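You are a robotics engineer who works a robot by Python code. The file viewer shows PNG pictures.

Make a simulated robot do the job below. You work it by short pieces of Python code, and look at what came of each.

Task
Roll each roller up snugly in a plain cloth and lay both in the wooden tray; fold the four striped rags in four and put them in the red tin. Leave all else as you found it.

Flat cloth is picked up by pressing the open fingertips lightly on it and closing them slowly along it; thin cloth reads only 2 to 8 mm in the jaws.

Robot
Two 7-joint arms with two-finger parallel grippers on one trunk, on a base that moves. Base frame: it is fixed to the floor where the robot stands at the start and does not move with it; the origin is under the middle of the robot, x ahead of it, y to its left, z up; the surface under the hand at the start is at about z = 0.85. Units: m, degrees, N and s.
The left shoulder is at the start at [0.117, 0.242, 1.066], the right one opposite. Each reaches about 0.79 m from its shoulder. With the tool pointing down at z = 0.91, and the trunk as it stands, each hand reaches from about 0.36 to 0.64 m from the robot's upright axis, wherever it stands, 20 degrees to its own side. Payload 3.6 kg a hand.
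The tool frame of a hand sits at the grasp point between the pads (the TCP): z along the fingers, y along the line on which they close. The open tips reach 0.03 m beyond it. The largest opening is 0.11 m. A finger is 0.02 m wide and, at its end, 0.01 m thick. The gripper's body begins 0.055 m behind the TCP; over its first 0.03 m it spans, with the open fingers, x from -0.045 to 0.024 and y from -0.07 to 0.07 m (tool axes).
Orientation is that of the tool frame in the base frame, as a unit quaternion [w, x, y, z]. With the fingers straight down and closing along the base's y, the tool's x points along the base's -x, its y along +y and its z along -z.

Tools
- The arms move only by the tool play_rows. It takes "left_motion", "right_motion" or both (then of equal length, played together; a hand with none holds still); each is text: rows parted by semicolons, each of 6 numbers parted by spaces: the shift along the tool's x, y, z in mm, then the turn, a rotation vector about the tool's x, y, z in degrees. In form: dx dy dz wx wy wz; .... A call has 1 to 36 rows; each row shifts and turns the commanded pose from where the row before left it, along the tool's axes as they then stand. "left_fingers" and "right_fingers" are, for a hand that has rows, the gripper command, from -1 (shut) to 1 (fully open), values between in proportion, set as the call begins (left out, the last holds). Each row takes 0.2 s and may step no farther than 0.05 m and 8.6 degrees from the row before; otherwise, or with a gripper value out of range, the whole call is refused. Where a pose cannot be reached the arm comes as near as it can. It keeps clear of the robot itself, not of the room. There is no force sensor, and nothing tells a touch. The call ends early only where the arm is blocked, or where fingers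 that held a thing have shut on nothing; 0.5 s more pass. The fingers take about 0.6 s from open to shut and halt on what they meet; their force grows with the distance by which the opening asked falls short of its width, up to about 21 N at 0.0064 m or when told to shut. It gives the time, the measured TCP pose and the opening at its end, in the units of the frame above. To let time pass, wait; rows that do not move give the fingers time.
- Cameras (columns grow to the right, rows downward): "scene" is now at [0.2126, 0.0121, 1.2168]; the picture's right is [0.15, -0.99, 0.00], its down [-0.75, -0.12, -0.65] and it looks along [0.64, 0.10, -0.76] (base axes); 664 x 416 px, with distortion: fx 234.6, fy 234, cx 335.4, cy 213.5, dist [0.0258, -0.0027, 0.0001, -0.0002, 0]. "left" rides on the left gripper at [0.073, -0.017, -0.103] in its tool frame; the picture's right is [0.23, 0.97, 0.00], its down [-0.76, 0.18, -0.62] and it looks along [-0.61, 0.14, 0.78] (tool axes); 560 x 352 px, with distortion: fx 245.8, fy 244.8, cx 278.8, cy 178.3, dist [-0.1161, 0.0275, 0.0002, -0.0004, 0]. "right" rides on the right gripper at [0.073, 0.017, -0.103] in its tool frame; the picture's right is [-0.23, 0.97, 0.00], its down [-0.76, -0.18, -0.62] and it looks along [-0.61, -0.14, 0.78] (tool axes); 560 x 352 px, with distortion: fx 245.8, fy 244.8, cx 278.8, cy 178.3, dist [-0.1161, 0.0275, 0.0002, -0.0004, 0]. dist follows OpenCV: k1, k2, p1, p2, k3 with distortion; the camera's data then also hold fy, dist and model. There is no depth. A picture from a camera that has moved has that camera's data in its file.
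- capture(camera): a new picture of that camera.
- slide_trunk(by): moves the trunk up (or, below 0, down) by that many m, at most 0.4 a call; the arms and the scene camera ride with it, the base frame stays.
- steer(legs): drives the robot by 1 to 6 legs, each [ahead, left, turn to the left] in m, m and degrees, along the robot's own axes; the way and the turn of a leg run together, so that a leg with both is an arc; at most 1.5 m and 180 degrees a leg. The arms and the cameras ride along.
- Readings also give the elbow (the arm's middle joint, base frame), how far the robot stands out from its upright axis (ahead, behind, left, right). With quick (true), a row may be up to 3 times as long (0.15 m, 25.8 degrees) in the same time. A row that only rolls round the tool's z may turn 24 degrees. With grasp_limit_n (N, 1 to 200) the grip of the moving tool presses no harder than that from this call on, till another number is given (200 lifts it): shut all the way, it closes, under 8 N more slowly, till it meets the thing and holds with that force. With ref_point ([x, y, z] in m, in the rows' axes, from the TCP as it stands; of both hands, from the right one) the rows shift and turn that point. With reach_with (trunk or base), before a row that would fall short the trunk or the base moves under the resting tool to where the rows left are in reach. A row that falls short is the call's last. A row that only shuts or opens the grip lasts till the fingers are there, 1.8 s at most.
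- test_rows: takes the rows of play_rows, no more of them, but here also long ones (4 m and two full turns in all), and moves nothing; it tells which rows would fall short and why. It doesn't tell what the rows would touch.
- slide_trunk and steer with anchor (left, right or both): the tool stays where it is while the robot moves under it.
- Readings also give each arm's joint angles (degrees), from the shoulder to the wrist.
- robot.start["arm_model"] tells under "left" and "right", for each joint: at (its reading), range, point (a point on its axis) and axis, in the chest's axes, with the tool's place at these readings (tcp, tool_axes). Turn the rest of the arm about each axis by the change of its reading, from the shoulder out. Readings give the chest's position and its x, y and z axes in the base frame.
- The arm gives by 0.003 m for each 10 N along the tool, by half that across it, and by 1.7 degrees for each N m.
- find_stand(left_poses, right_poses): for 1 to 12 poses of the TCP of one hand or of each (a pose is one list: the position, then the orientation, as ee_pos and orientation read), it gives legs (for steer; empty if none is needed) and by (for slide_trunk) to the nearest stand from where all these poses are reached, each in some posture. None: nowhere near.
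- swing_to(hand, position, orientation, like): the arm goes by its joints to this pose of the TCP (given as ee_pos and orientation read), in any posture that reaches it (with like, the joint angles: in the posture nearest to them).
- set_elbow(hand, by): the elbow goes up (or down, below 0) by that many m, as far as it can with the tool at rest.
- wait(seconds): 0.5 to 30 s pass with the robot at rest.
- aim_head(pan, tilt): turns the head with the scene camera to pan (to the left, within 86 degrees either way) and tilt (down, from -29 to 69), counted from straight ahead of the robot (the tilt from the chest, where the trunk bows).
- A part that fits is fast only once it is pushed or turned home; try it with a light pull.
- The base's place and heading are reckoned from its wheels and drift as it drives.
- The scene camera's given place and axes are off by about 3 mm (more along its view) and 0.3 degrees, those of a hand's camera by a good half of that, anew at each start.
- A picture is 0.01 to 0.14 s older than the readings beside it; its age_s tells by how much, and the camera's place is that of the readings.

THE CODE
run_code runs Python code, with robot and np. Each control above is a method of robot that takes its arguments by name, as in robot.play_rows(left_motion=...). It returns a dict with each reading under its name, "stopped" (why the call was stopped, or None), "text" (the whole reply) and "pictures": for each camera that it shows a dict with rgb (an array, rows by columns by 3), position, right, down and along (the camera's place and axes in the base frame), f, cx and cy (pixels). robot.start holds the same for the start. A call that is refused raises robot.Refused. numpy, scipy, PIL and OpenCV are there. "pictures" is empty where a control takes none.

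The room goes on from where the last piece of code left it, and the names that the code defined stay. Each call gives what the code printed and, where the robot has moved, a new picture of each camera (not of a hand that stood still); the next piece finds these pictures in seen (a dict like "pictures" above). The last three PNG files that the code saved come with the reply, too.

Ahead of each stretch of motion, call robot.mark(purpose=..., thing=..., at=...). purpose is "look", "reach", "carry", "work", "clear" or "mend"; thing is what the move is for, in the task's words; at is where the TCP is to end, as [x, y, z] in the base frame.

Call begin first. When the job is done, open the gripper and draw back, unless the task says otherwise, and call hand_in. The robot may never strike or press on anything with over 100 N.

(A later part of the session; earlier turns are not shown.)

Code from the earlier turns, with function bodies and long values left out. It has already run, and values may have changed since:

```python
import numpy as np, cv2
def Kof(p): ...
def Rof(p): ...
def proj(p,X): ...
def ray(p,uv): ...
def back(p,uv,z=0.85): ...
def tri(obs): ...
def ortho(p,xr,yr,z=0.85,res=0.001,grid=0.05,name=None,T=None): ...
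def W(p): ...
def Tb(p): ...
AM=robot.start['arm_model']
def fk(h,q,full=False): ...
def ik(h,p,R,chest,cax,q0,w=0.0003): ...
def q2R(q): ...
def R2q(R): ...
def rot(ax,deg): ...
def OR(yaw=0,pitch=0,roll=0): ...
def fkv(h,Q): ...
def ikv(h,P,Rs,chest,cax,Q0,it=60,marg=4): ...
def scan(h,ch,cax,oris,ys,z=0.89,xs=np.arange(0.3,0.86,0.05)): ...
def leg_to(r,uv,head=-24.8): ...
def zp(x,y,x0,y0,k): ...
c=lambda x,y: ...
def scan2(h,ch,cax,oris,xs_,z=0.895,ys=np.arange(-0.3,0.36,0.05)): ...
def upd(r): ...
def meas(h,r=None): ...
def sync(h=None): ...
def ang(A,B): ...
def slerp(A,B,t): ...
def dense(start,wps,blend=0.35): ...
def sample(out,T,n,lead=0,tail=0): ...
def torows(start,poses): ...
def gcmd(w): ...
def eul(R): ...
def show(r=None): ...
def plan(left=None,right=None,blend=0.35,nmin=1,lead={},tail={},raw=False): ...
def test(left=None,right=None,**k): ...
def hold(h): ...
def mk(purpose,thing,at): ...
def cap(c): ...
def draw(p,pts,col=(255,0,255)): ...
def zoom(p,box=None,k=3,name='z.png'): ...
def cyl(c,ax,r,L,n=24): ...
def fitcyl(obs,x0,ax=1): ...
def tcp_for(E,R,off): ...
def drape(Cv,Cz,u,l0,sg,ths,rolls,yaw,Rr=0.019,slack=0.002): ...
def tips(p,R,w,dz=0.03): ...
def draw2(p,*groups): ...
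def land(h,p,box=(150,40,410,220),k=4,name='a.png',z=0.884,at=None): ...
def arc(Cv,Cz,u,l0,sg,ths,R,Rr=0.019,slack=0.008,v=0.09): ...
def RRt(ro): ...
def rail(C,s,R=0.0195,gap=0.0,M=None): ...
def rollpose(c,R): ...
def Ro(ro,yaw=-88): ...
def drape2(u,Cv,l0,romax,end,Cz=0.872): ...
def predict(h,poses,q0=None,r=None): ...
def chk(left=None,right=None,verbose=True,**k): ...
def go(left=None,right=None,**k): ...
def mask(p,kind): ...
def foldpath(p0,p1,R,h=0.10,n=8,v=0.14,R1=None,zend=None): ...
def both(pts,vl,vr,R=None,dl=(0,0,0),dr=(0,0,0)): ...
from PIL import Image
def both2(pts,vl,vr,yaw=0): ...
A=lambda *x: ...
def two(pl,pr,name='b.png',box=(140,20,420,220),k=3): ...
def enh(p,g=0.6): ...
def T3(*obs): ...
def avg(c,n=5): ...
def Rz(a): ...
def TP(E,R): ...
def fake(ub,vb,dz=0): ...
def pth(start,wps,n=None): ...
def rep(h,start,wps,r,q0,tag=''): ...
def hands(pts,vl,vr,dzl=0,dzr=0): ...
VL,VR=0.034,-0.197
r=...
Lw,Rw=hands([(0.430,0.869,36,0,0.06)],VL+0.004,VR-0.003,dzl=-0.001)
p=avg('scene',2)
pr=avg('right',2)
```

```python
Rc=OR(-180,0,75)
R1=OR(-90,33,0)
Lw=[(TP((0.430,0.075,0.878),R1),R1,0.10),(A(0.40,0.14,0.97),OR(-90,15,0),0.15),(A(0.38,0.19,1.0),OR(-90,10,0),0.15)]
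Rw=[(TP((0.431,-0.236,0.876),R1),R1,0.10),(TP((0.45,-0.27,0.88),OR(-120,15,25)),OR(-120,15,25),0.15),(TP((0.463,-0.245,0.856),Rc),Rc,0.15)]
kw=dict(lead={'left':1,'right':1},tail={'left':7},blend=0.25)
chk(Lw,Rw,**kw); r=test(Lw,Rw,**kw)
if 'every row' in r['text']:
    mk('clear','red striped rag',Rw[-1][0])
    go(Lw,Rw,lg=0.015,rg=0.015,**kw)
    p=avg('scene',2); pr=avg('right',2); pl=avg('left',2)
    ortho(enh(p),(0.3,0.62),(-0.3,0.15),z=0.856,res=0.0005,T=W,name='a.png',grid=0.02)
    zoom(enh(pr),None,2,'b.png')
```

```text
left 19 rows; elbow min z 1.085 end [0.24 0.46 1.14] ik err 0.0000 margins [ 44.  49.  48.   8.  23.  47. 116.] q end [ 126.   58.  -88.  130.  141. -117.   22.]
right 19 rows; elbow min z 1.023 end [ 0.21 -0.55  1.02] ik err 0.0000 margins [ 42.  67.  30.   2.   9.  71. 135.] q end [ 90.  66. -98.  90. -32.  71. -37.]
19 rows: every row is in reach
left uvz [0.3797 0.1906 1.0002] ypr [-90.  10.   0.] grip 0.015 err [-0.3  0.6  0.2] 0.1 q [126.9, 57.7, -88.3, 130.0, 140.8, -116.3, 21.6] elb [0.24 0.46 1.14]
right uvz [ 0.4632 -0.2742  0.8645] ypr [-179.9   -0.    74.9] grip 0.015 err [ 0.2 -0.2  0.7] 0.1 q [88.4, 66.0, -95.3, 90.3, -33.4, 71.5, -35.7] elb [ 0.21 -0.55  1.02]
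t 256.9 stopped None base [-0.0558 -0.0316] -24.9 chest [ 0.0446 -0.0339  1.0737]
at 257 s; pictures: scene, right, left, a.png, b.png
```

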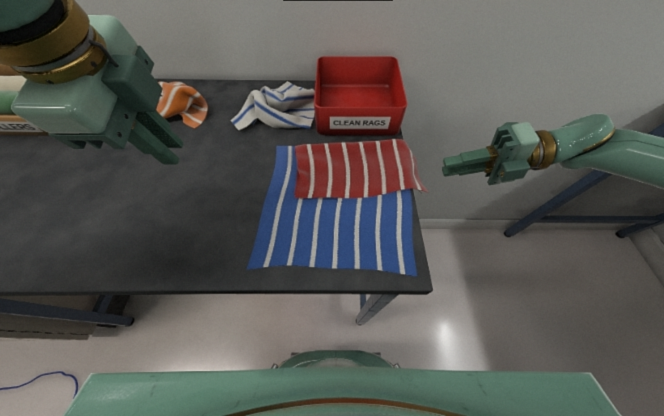

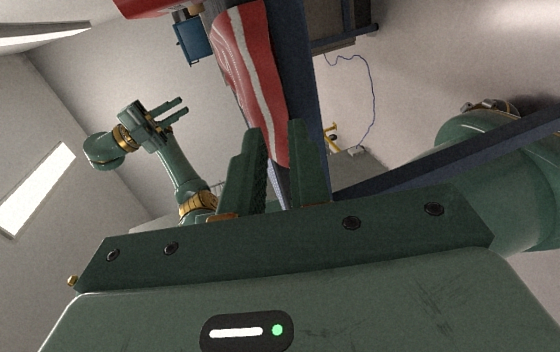

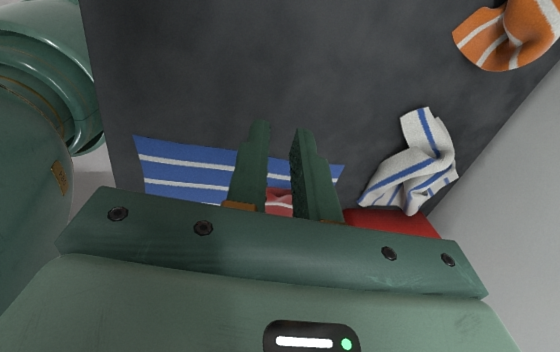

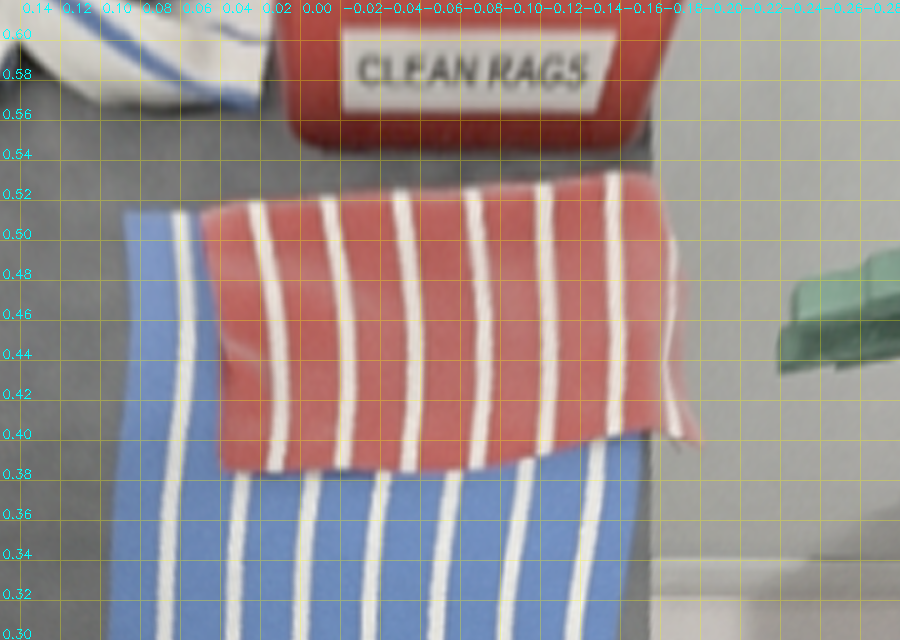

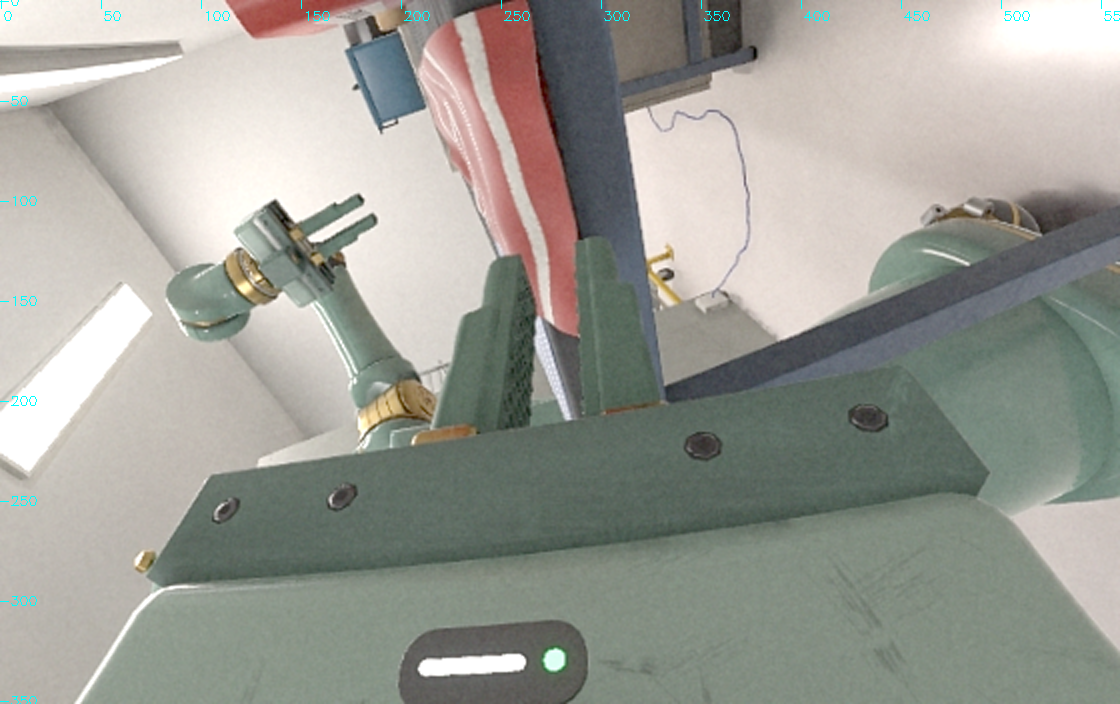

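```python
p=avg('scene',4); pr=avg('right',4)
zoom(enh(p),(385,125,445,205),11,'a.png')
zoom(enh(pr),(190,0,330,190),5,'b.png')
# side view: project the right picture on vertical planes
def side(pic,v,name,ur=(0.38,0.56),zr=(0.79,0.90),res=0.0002):
    us=np.arange(ur[0],ur[1],res); zs=np.arange(zr[1],zr[0],-res)
    Z,U=np.meshgrid(zs,us,indexing='ij')
    uv=proj(pic,W(np.stack([U.ravel(),np.full(U.size,v),Z.ravel()],1))).astype(np.float32)
    im=cv2.remap(pic['rgb'],uv[:,0].reshape(U.shape),uv[:,1].reshape(U.shape),cv2.INTER_CUBIC)
    for z in np.arange(zr[0],zr[1],0.01):
        r_=int((zr[1]-z)/res); cv2.line(im,(0,r_),(im.shape[1],r_),(200,200,0),1); cv2.putText(im,'%.2f'%z,(2,r_-2),0,0.42,(0,255,255),1)
    for u in np.arange(ur[0],ur[1],0.02):
        c=int((u-ur[0])/res); cv2.line(im,(c,0),(c,im.shape[0]),(200,200,0),1); cv2.putText(im,'%.2f'%u,(c+2,12),0,0.42,(0,255,255),1)
    Image.fromarray(im).save(name)
side(enh(pr),-0.185,'c.png')
print(Tb(pr['position']))
```

```text
[ 0.5349 -0.3778  0.8755]
at 257 s; pictures: a.png, b.png, c.png
```

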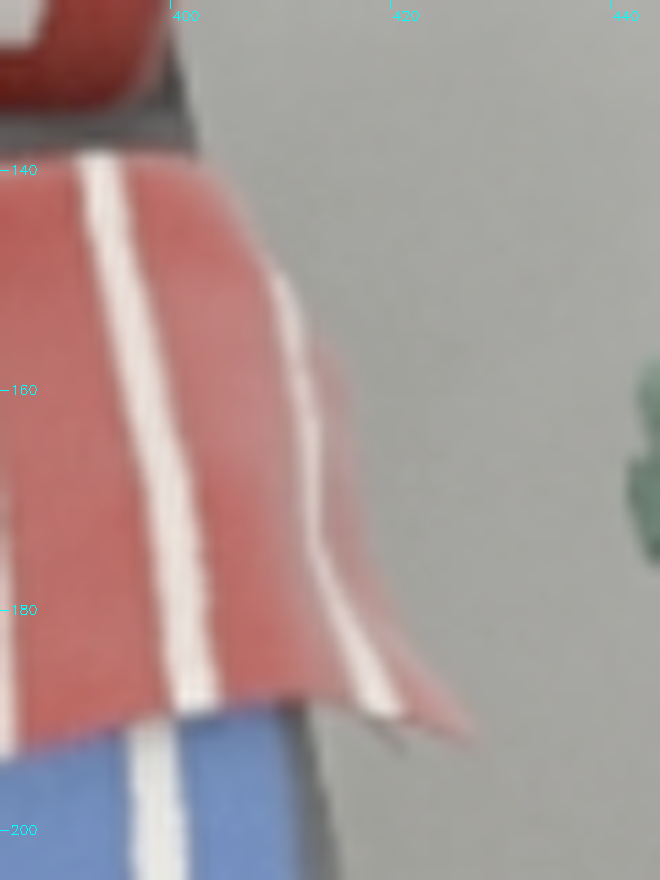

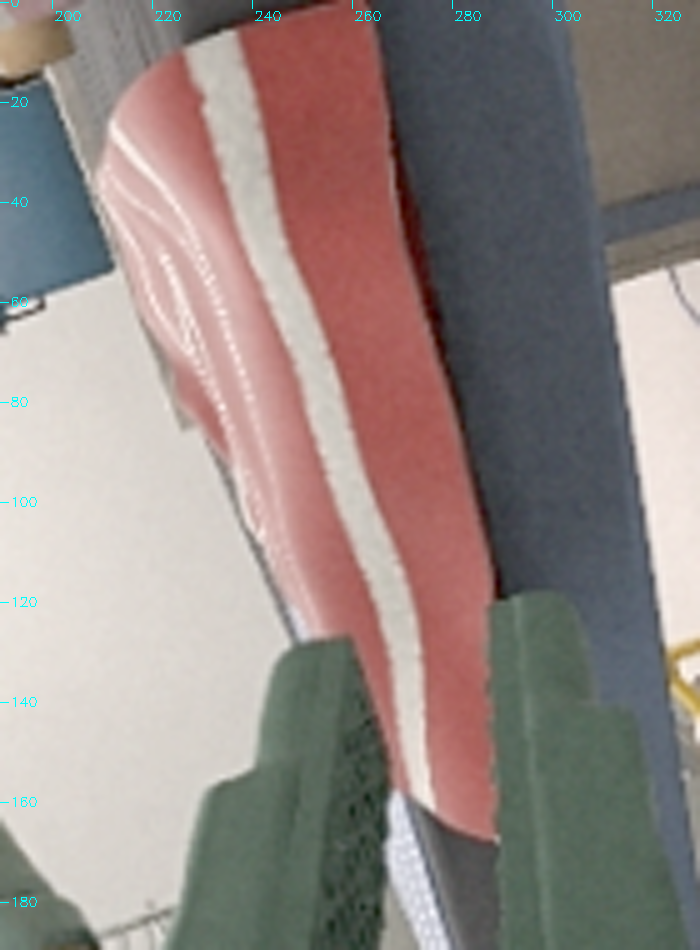

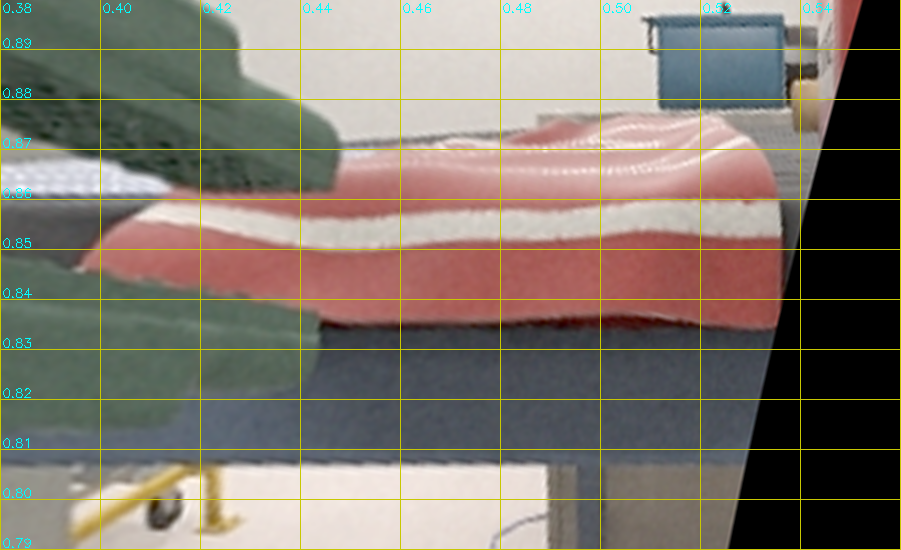

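```python
print([np.round(Tb(back(p,uv,z)),4) for uv,z in (((417,168),0.836),((402.5,138),0.85),((413,190),0.85),((415.5,205),0.85))])
for ro in (95,105,112):
    Rc=OR(-180,0,ro); ya=A(0,np.cos(np.radians(ro)),np.sin(np.radians(ro)))
    Elow=A(0.463,-0.183,0.823); Ec=Elow+ya*0.025
    Rw=[(TP(Ec+A(0,-0.04,-0.008),Rc),Rc,0.12),(TP(Ec,Rc),Rc,0.08)]
    print(ro,Ec); chk(None,Rw); r=test(None,Rw)
```

```text
[array([[ 0.4703, -0.2012,  0.836 ]]), array([[ 0.5419, -0.1782,  0.85  ]]), array([[ 0.4051, -0.1783,  0.85  ]]), array([[ 0.3721, -0.1773,  0.85  ]])]
95 [ 0.463  -0.1852  0.8479]
right 5 rows; elbow min z 0.966 end [ 0.23 -0.52  0.97] ik err 0.0000 margins [ 88.  79.  54.  58. 137.  82. 115.] q end [ 75.  56. -90.  85. -16.  75. -54.]
5 rows: every row is in reach
105 [ 0.463  -0.1895  0.8471]
right 6 rows; elbow min z 0.943 end [ 0.24 -0.5   0.94] ik err 0.0000 margins [ 87.  75.  54.  58. 137.  71. 106.] q end [ 70.  52. -88.  78. -13.  86. -64.]
6 rows: every row is in reach
112 [ 0.463  -0.1924  0.8462]
right 7 rows; elbow min z 0.926 end [ 0.24 -0.49  0.93] ik err 0.0000 margins [ 87.  71.  54.  58. 137.  62. 100.] q end [ 67.  48. -87.  73. -13.  95. -70.]
7 rows: every row is in reach
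at 257 s; pictures: scene
```

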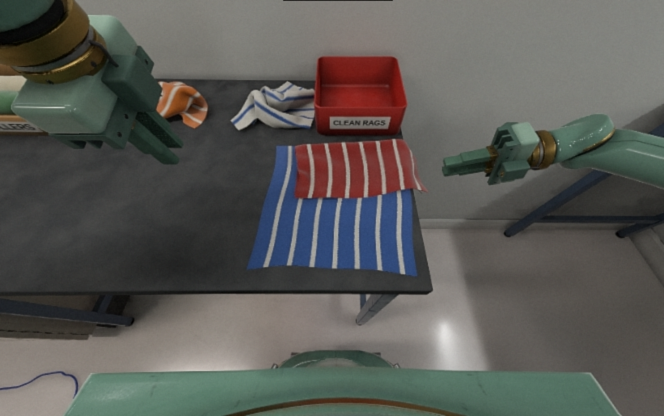

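```python
def chk(left=None,right=None,verbose=True,**k):
    Pz=plan(left,right,**{a:b for a,b in k.items() if a in('blend','nmin','lead','tail','raw')}); ok=True
    for h,ps in Pz.items():
        qs,el,er=predict(h,ps); rg=np.array(AM[h]['range'])
        over=(el[:,0]>0.13)&(el[:,1]>-0.30)
        low=el[:,2][over].min() if over.any() else 9
        m=np.minimum(qs-rg[:,0],rg[:,1]-qs).min(0)
        if verbose or low<0.975: print(h,len(ps),'rows; elbow min z %.3f'%low,'end',np.round(el[-1],2),'ik err %.4f'%er.max(),'margins',np.round(m),'q end',np.round(qs[-1]))
        if low<0.975: ok=False
    return ok
Rc=Rz(3)@OR(-180,0,105)
Ec=A(0.466,-0.1905,0.847)
Rw=[(TP(Ec+A(0,-0.04,-0.008),Rc),Rc,0.12),(TP(Ec,Rc),Rc,0.08)]
mk('reach','red striped rag',Rw[-1][0])
go(None,Rw,rg=0.05)
p=avg('scene',3); pr=avg('right',3)
zoom(enh(p),(385,125,465,205),11,'a.png')
zoom(enh(pr),(170,0,370,220),5,'b.png')
```

```text
left uvz [0.3798 0.1907 1.0001] ypr [-90.  10.   0.] grip 0.015 err [-0.2  0.7  0.1] 0.1 q [127.0, 57.7, -88.3, 130.0, 140.9, -116.4, 21.7] elb [0.24 0.46 1.14]
right uvz [ 0.4681 -0.2195  0.8396] ypr [179.1  -2.9 105. ] grip 0.0499 err [ 0.6 -0.   0.4] 0.2 q [71.3, 49.8, -89.4, 74.2, -16.6, 91.6, -63.9] elb [ 0.25 -0.5   0.94]
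t 258.6 stopped None base [-0.0558 -0.0316] -24.9 chest [ 0.0449 -0.0338  1.0735]
at 259 s; pictures: scene, right, a.png, b.png
```

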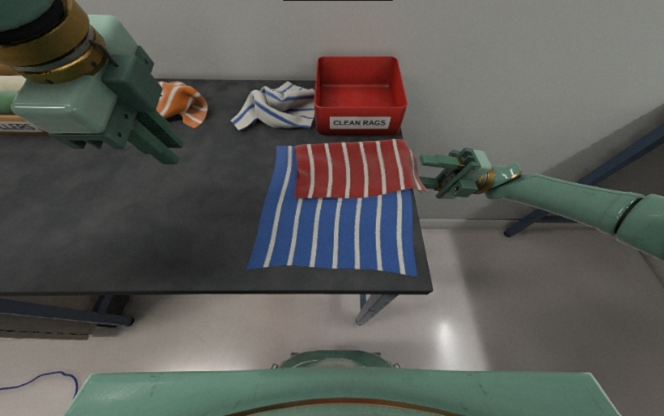

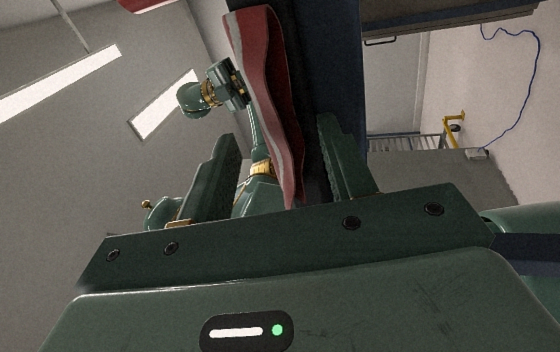

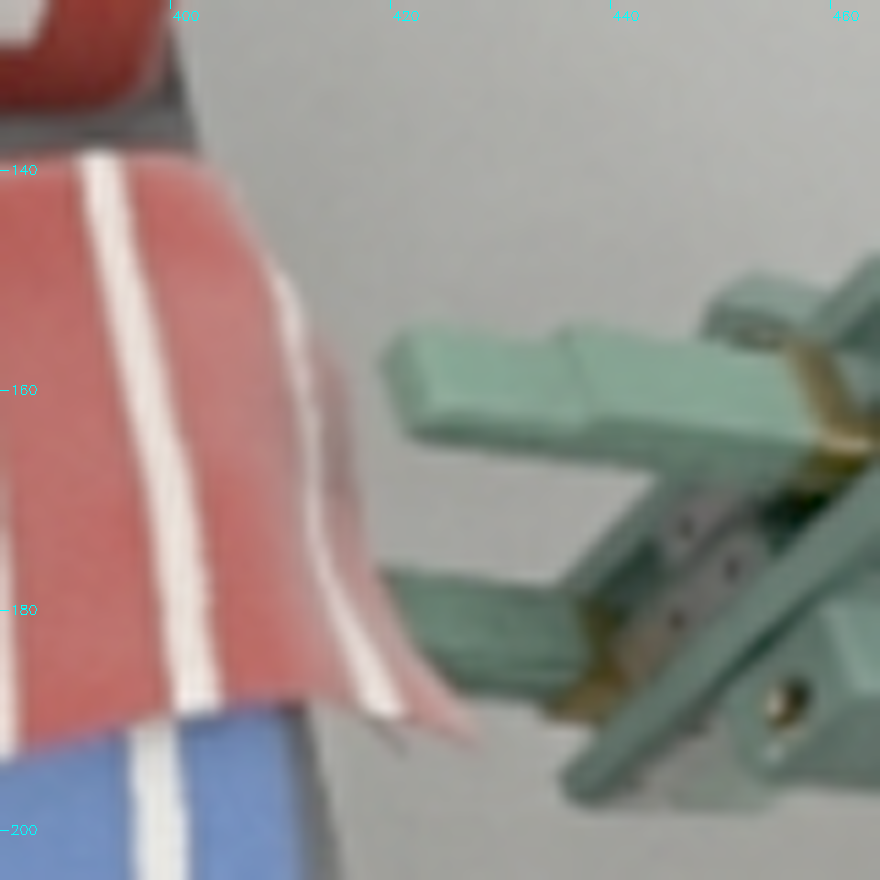

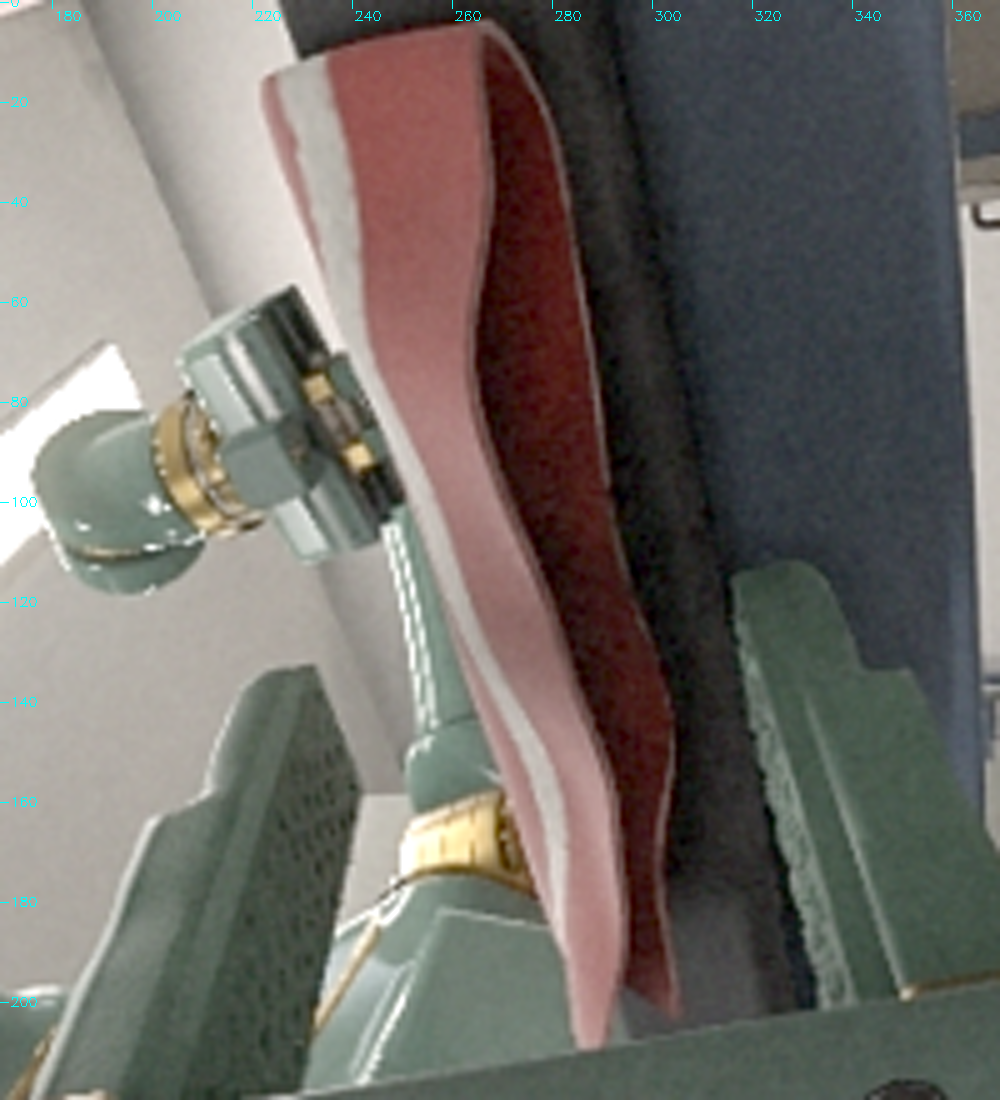

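```python
Ec2=A(0.466,-0.1865,0.848); Ec3=A(0.466,-0.1845,0.855)
go(None,[(TP(Ec2,Rc),Rc,0.05),(TP(Ec3,Rc),Rc,0.02)],rg=0.022,grasp_limit_n=7,blend=0.1,tail={'right':1})
p=avg('scene',3); pr=avg('right',3)
zoom(enh(p),(385,125,465,205),11,'a.png')
zoom(enh(pr),(170,0,370,220),5,'b.png')
```

```text
left uvz [0.3799 0.1904 1.0003] ypr [-90.  10.   0.] grip 0.015 err [-0.1  0.4  0.3] 0.1 q [127.0, 57.7, -88.3, 130.0, 140.9, -116.4, 21.7] elb [0.24 0.46 1.14]
right uvz [ 0.4674 -0.2158  0.8462] ypr [179.1  -2.6 104.7] grip 0.0349 err [-0.1 -2.4 -1. ] 0.4 q [71.7, 50.7, -89.1, 76.5, -15.6, 89.1, -62.4] elb [ 0.25 -0.5   0.95]
t 260.0 stopped None base [-0.0558 -0.0316] -24.9 chest [ 0.0451 -0.0341  1.0735]
at 261 s; pictures: scene, right, a.png, b.png
```

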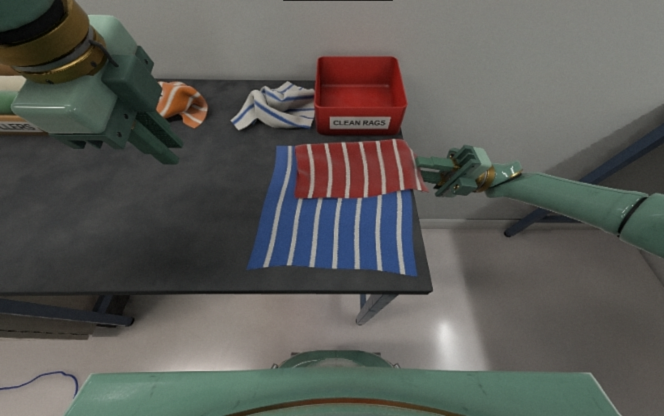

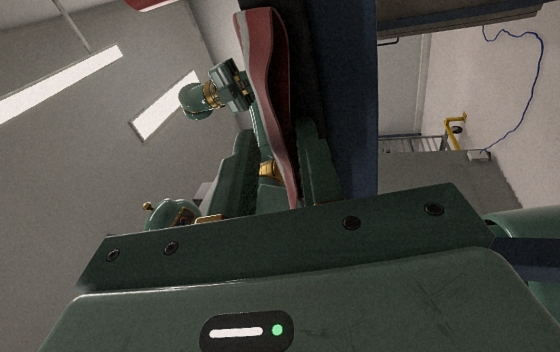

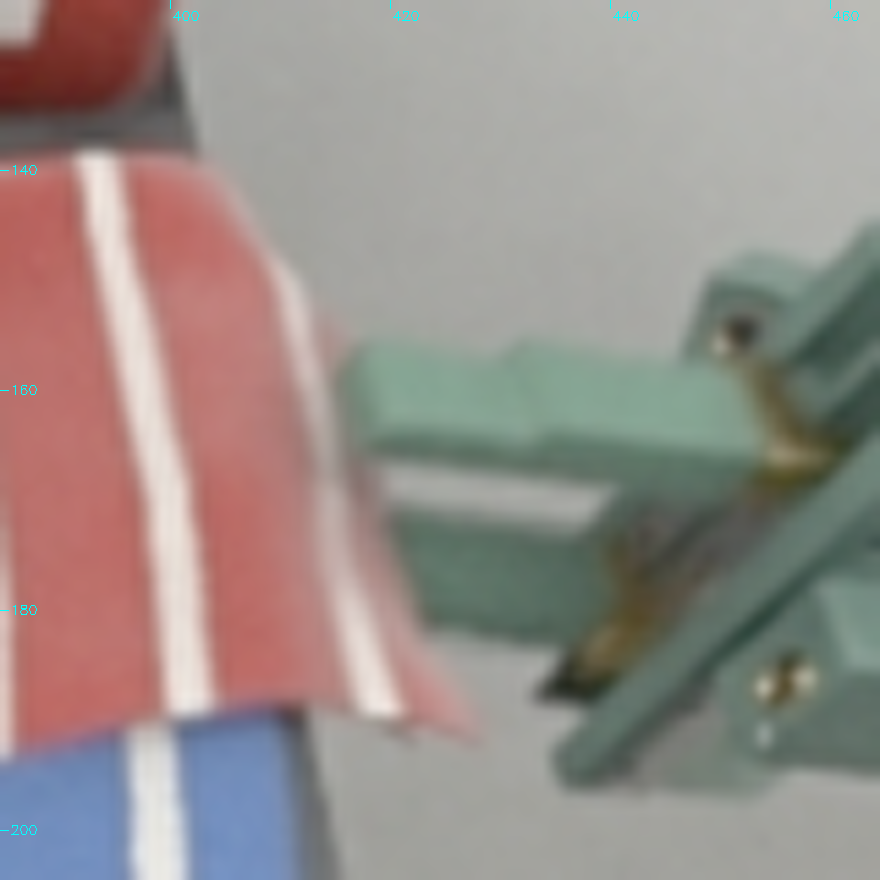

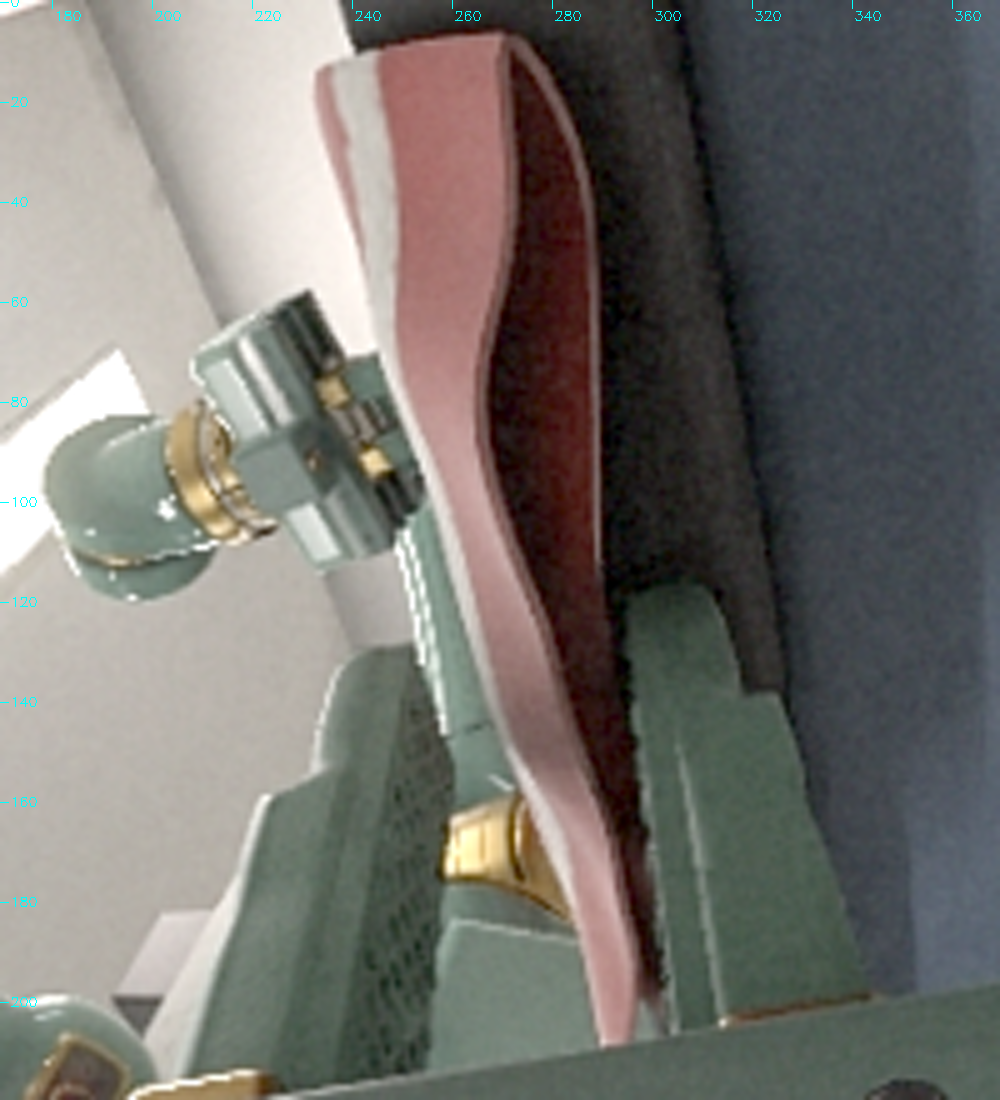

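```python
go(None,[(TP(A(0.466,-0.189,0.855),Rc),Rc,0.05),(TP(A(0.466,-0.1855,0.858),Rc),Rc,0.012)],rg=0.014,grasp_limit_n=20,blend=0.1,tail={'right':1})
p=avg('scene',3); pr=avg('right',3)
zoom(enh(p),(385,125,465,205),11,'a.png')
zoom(enh(pr),(170,0,370,220),5,'b.png')
```

```text
left uvz [0.3797 0.1908 1.0001] ypr [-90.  10.   0.] grip 0.015 err [-0.3  0.8  0.1] 0.1 q [126.9, 57.7, -88.3, 130.0, 140.9, -116.3, 21.7] elb [0.24 0.46 1.14]
right uvz [ 0.4677 -0.2149  0.8506] ypr [179.1  -3.1 105.2] grip 0.0144 err [ 0.1 -0.4  0.4] 0.3 q [72.0, 50.6, -88.8, 76.6, -15.9, 89.5, -62.1] elb [ 0.25 -0.5   0.95]
t 261.8 stopped None base [-0.0558 -0.0315] -24.9 chest [ 0.0448 -0.0338  1.0735]
at 262 s; pictures: scene, right, a.png, b.png
```

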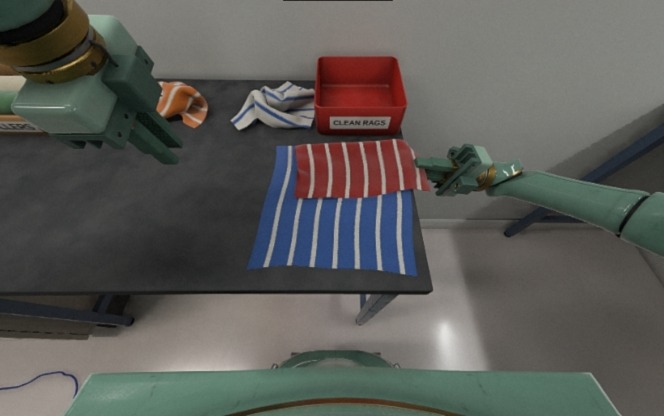

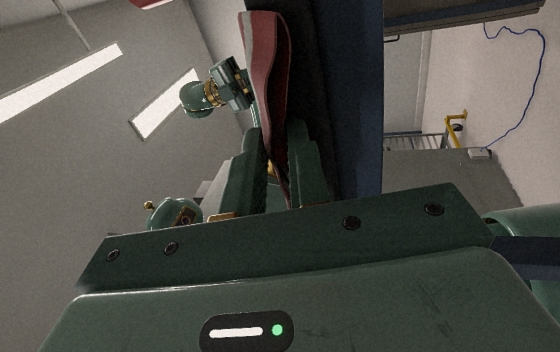

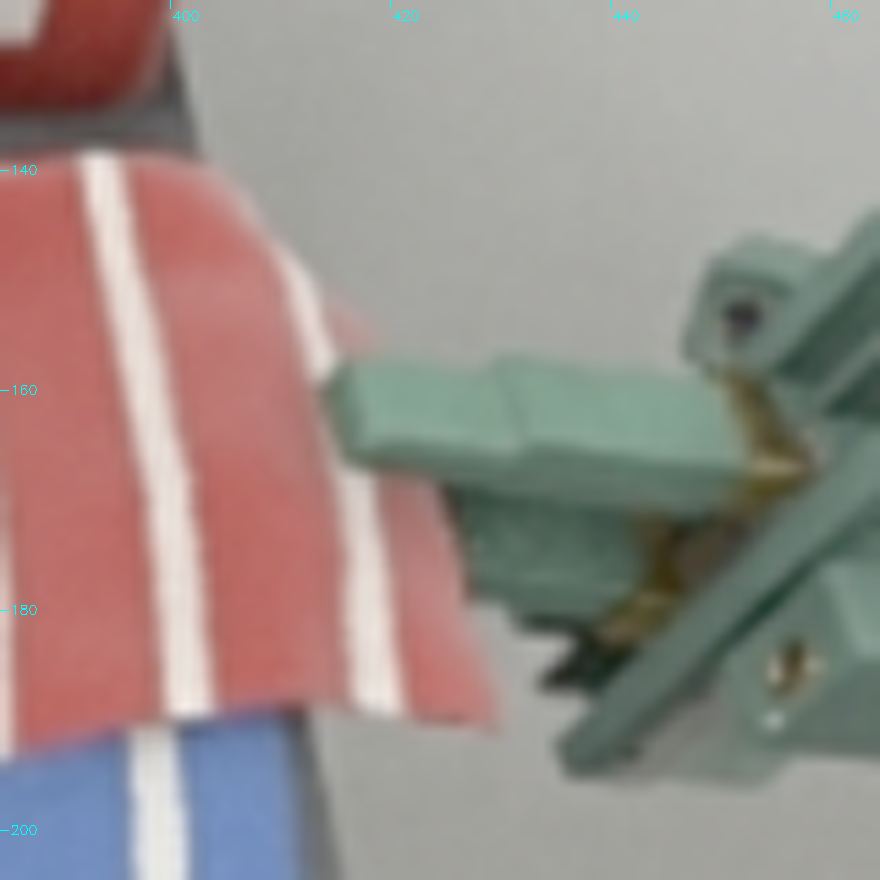

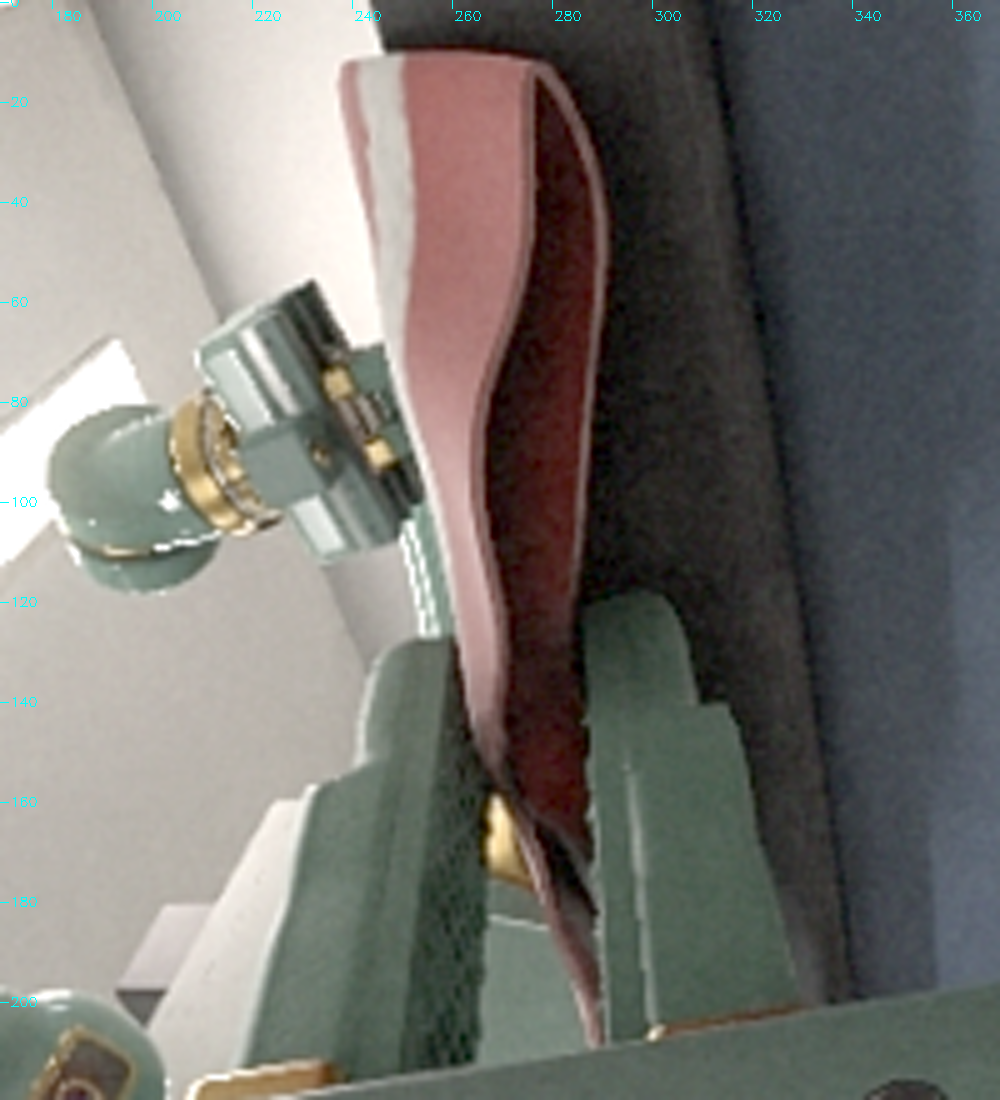

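```python
go(None,[(TP(A(0.466,-0.183,0.860),Rc),Rc,0.02)],rg=0.0,grasp_limit_n=200,nmin=2)
pr0=avg('right',2)
Rl1=Rz(3)@OR(-180,0,62)
Rw=[(TP(A(0.466,-0.182,0.885),Rz(3)@OR(-180,0,90)),Rz(3)@OR(-180,0,90),0.1),(TP(A(0.465,-0.16,0.945),Rl1),Rl1,0.12)]
chk(None,Rw)
mk('carry','red striped rag',Rw[-1][0])
go(None,Rw)
p=avg('scene',3); pr=avg('right',3)
zoom(enh(p),(280,80,480,220),6,'a.png')
two(enh(pr0),enh(pr),box=(150,0,400,220),k=3.5)
```

```text
left uvz [0.3795 0.1902 1.0003] ypr [-90.1  10.1  -0. ] grip 0.015 err [-0.5  0.2  0.3] 0.1 q [127.2, 57.7, -88.3, 130.0, 141.2, -116.5, 21.7] elb [0.24 0.46 1.14]
right uvz [ 0.4678 -0.2136  0.8528] ypr [178.9  -3.1 105.1] grip 0.0102 err [ 0.3 -1.6  0.6] 0.4 q [73.7, 50.8, -91.0, 77.3, -14.2, 89.0, -62.5] elb [ 0.25 -0.5   0.95]
t 262.8 stopped None base [-0.0558 -0.0316] -24.9 chest [ 0.045  -0.0342  1.0724]
right 6 rows; elbow min z 9.000 end [ 0.25 -0.53  1.09] ik err 0.0000 margins [ 54.  78.  40.  41. 123.  84. 117.] q end [ 116.   59. -107.  103.  -41.   59.   -4.]
left uvz [0.38   0.1906 0.9998] ypr [-90.1   9.9   0.1] grip 0.015 err [ 0.   0.6 -0.2] 0.2 q [127.0, 57.7, -88.3, 130.0, 140.9, -116.4, 21.7] elb [0.24 0.46 1.14]
right uvz [ 0.4673 -0.187   0.9592] ypr [-178.6   -2.6   61.6] grip 0.0102 err [ 1.  -0.6  0.1] 0.4 q [115.6, 58.8, -106.5, 103.1, -42.1, 59.0, -3.2] elb [ 0.25 -0.53  1.09]
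t 264.5 stopped None base [-0.0558 -0.0315] -24.9 chest [ 0.0451 -0.0339  1.0731]
at 264 s; pictures: scene, right, a.png, b.png
```

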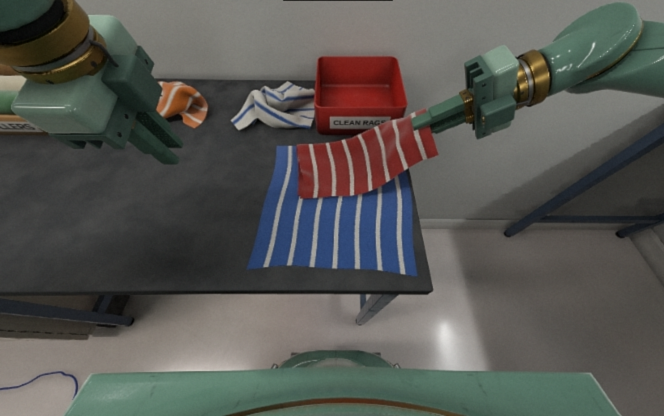

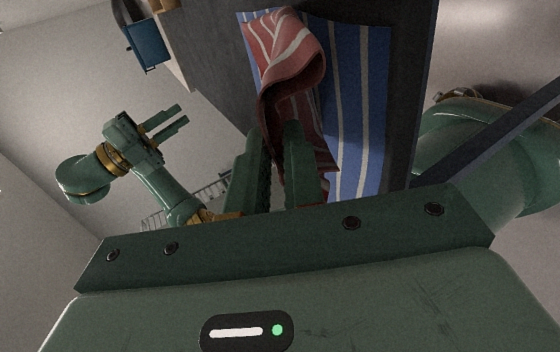

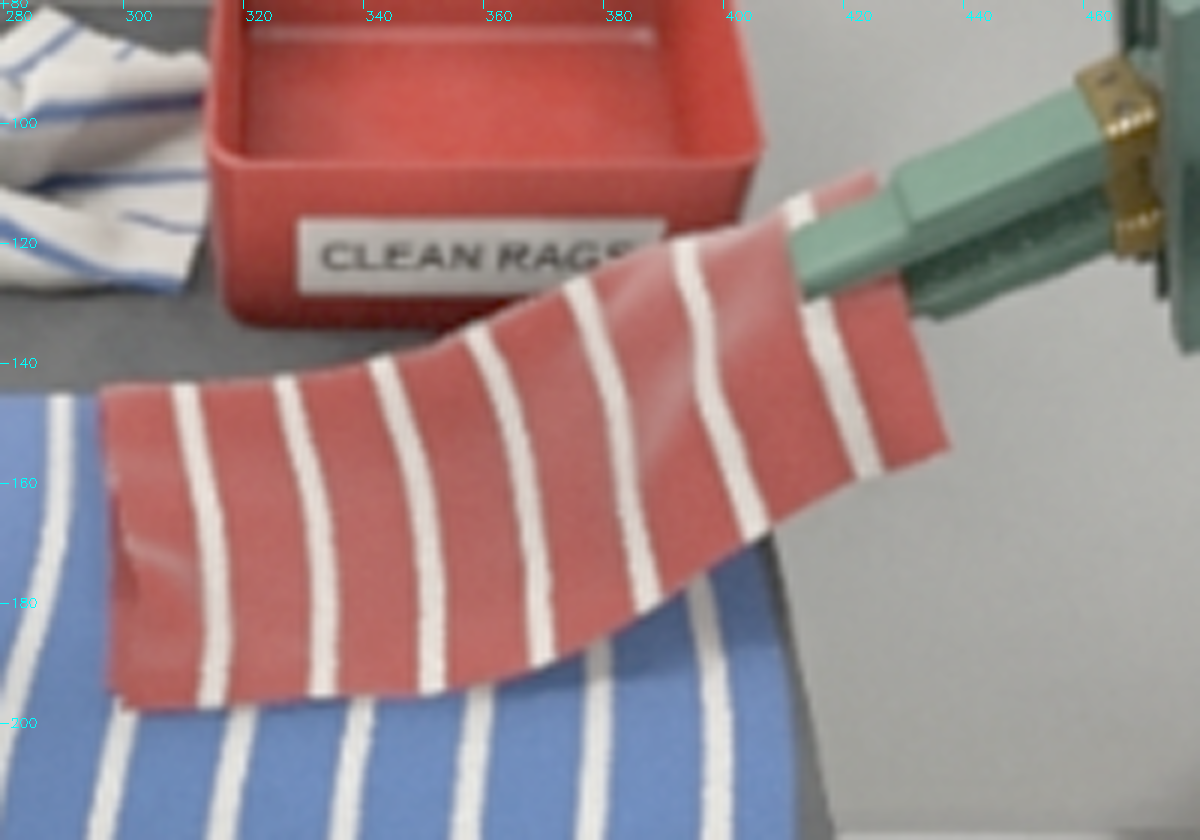

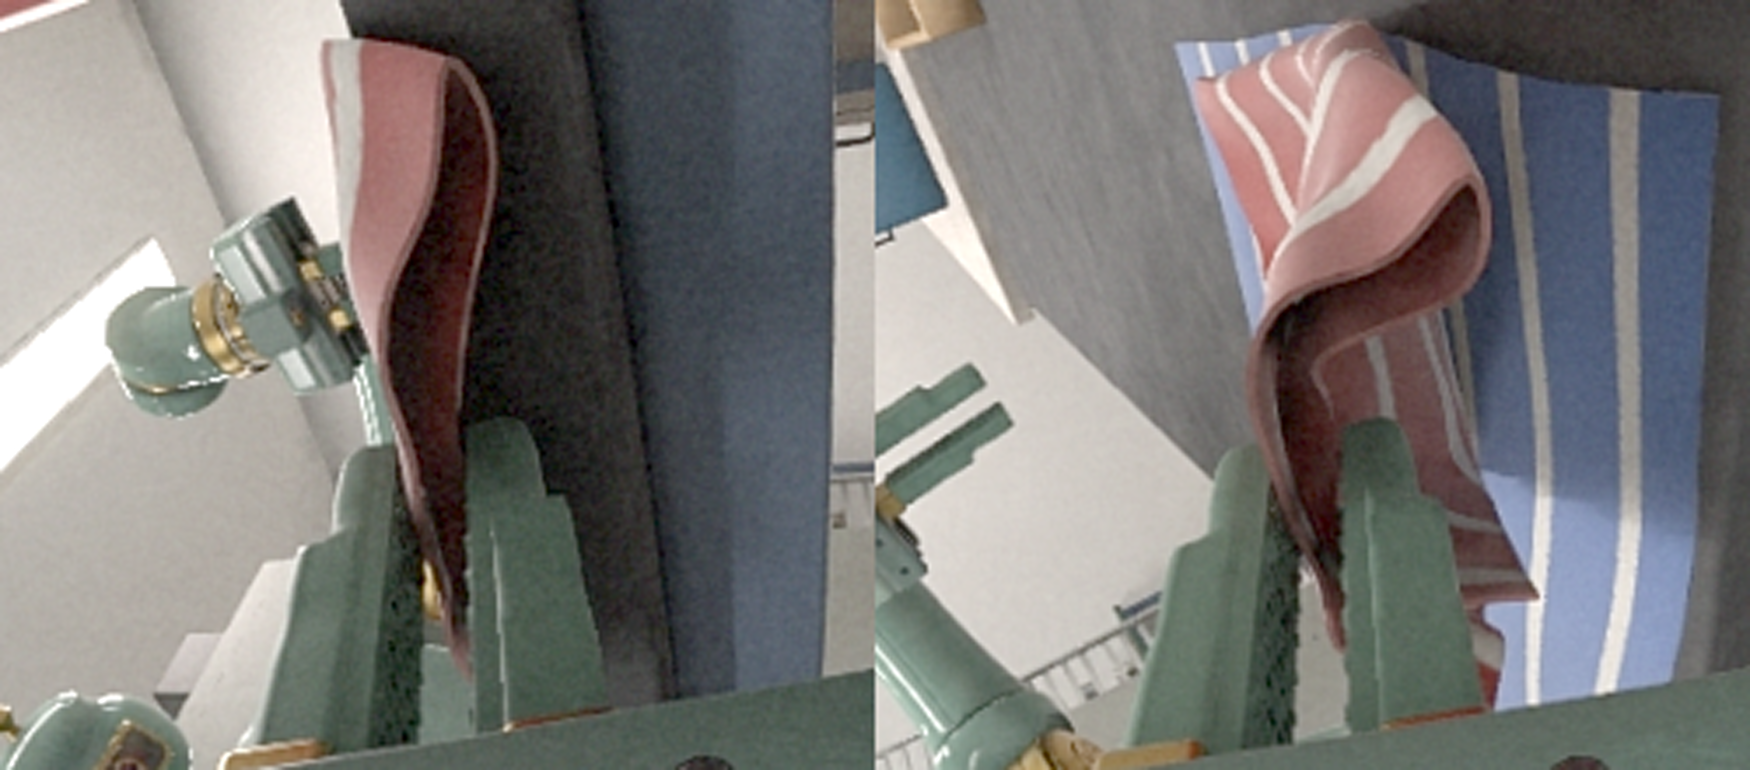

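```python
zoom(enh(p),(295,40,425,145),9,'a.png')
ortho(enh(p),(0.50,0.80),(-0.24,0.06),z=0.925,res=0.0004,T=W,name='b.png',grid=0.02)
```

```text
at 264 s; pictures: a.png, b.png
```

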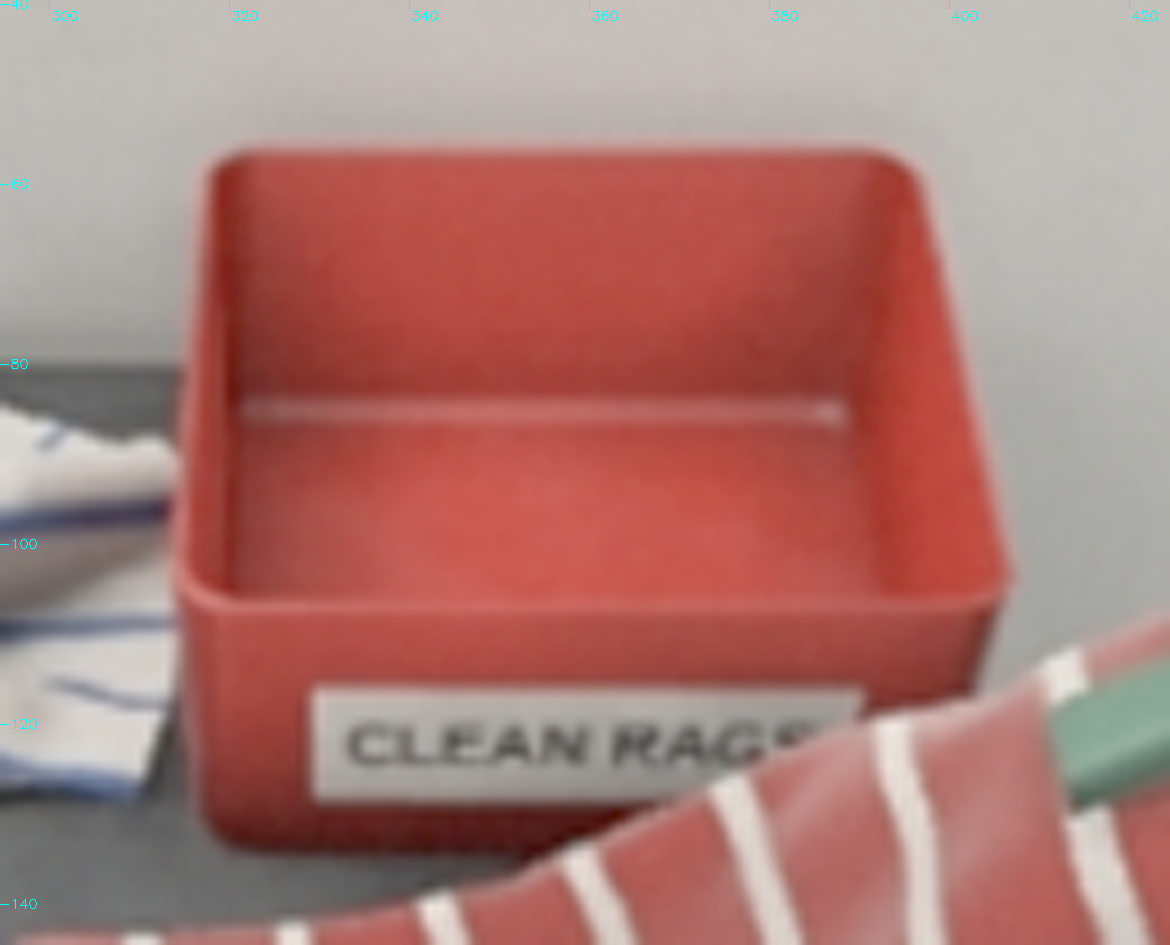

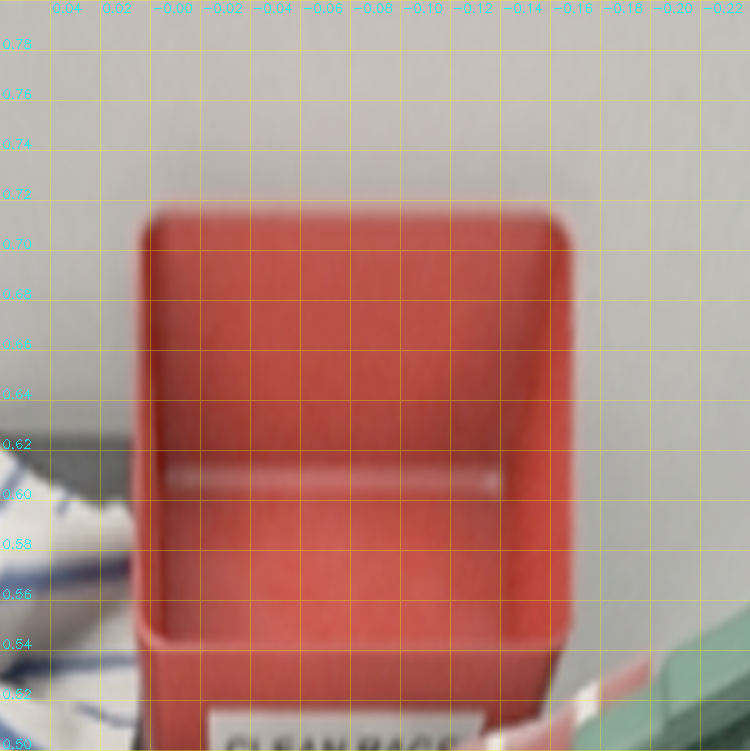

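```python
Ra=OR(-178,0,28); Rb=OR(-165,3,3); Rt=OR(-90,18,0)
Rw=[(TP((0.463,-0.105,1.04),Ra),Ra,0.15),(TP((0.462,-0.075,1.135),Rb),Rb,0.15),(TP((0.50,-0.078,1.185),OR(-125,10,0)),OR(-125,10,0),0.12),(TP((0.585,-0.083,1.18),Rt),Rt,0.10)]
chk(None,Rw); r=test(None,Rw)
if 'every row' in r['text']:
    mk('carry','red striped rag',Rw[-1][0])
    go(None,Rw)
    p=avg('scene',3); pr=avg('right',3); pl=avg('left',2)
    zoom(enh(p),(280,0,460,150),6,'a.png')
    zoom(enh(pr),(150,0,420,220),4,'b.png')
```

```text
right 18 rows; elbow min z 1.277 end [ 0.29 -0.23  1.28] ik err 0.0000 margins [10. 18. 24. 35. 80. 47. 78.] q end [ 151.   -5. -123.   37.  -84.  114.  -94.]
18 rows: every row is in reach
left uvz [0.3796 0.1908 1.0003] ypr [-90.1  10.1  -0. ] grip 0.015 err [-0.4  0.8  0.3] 0.1 q [127.0, 57.7, -88.3, 130.0, 140.9, -116.4, 21.7] elb [0.24 0.46 1.14]
right uvz [ 0.5754 -0.0825  1.2085] ypr [-90.2  18.   -0.5] grip 0.0035 err [-0.4  0.5 -0. ] 0.5 q [150.4, -4.5, -121.4, 36.4, -86.9, 115.6, -93.6] elb [ 0.29 -0.23  1.28]
t 268.6 stopped None base [-0.0558 -0.0316] -24.9 chest [ 0.0446 -0.0336  1.0732]
at 272 s; pictures: scene, right, a.png, b.png
```

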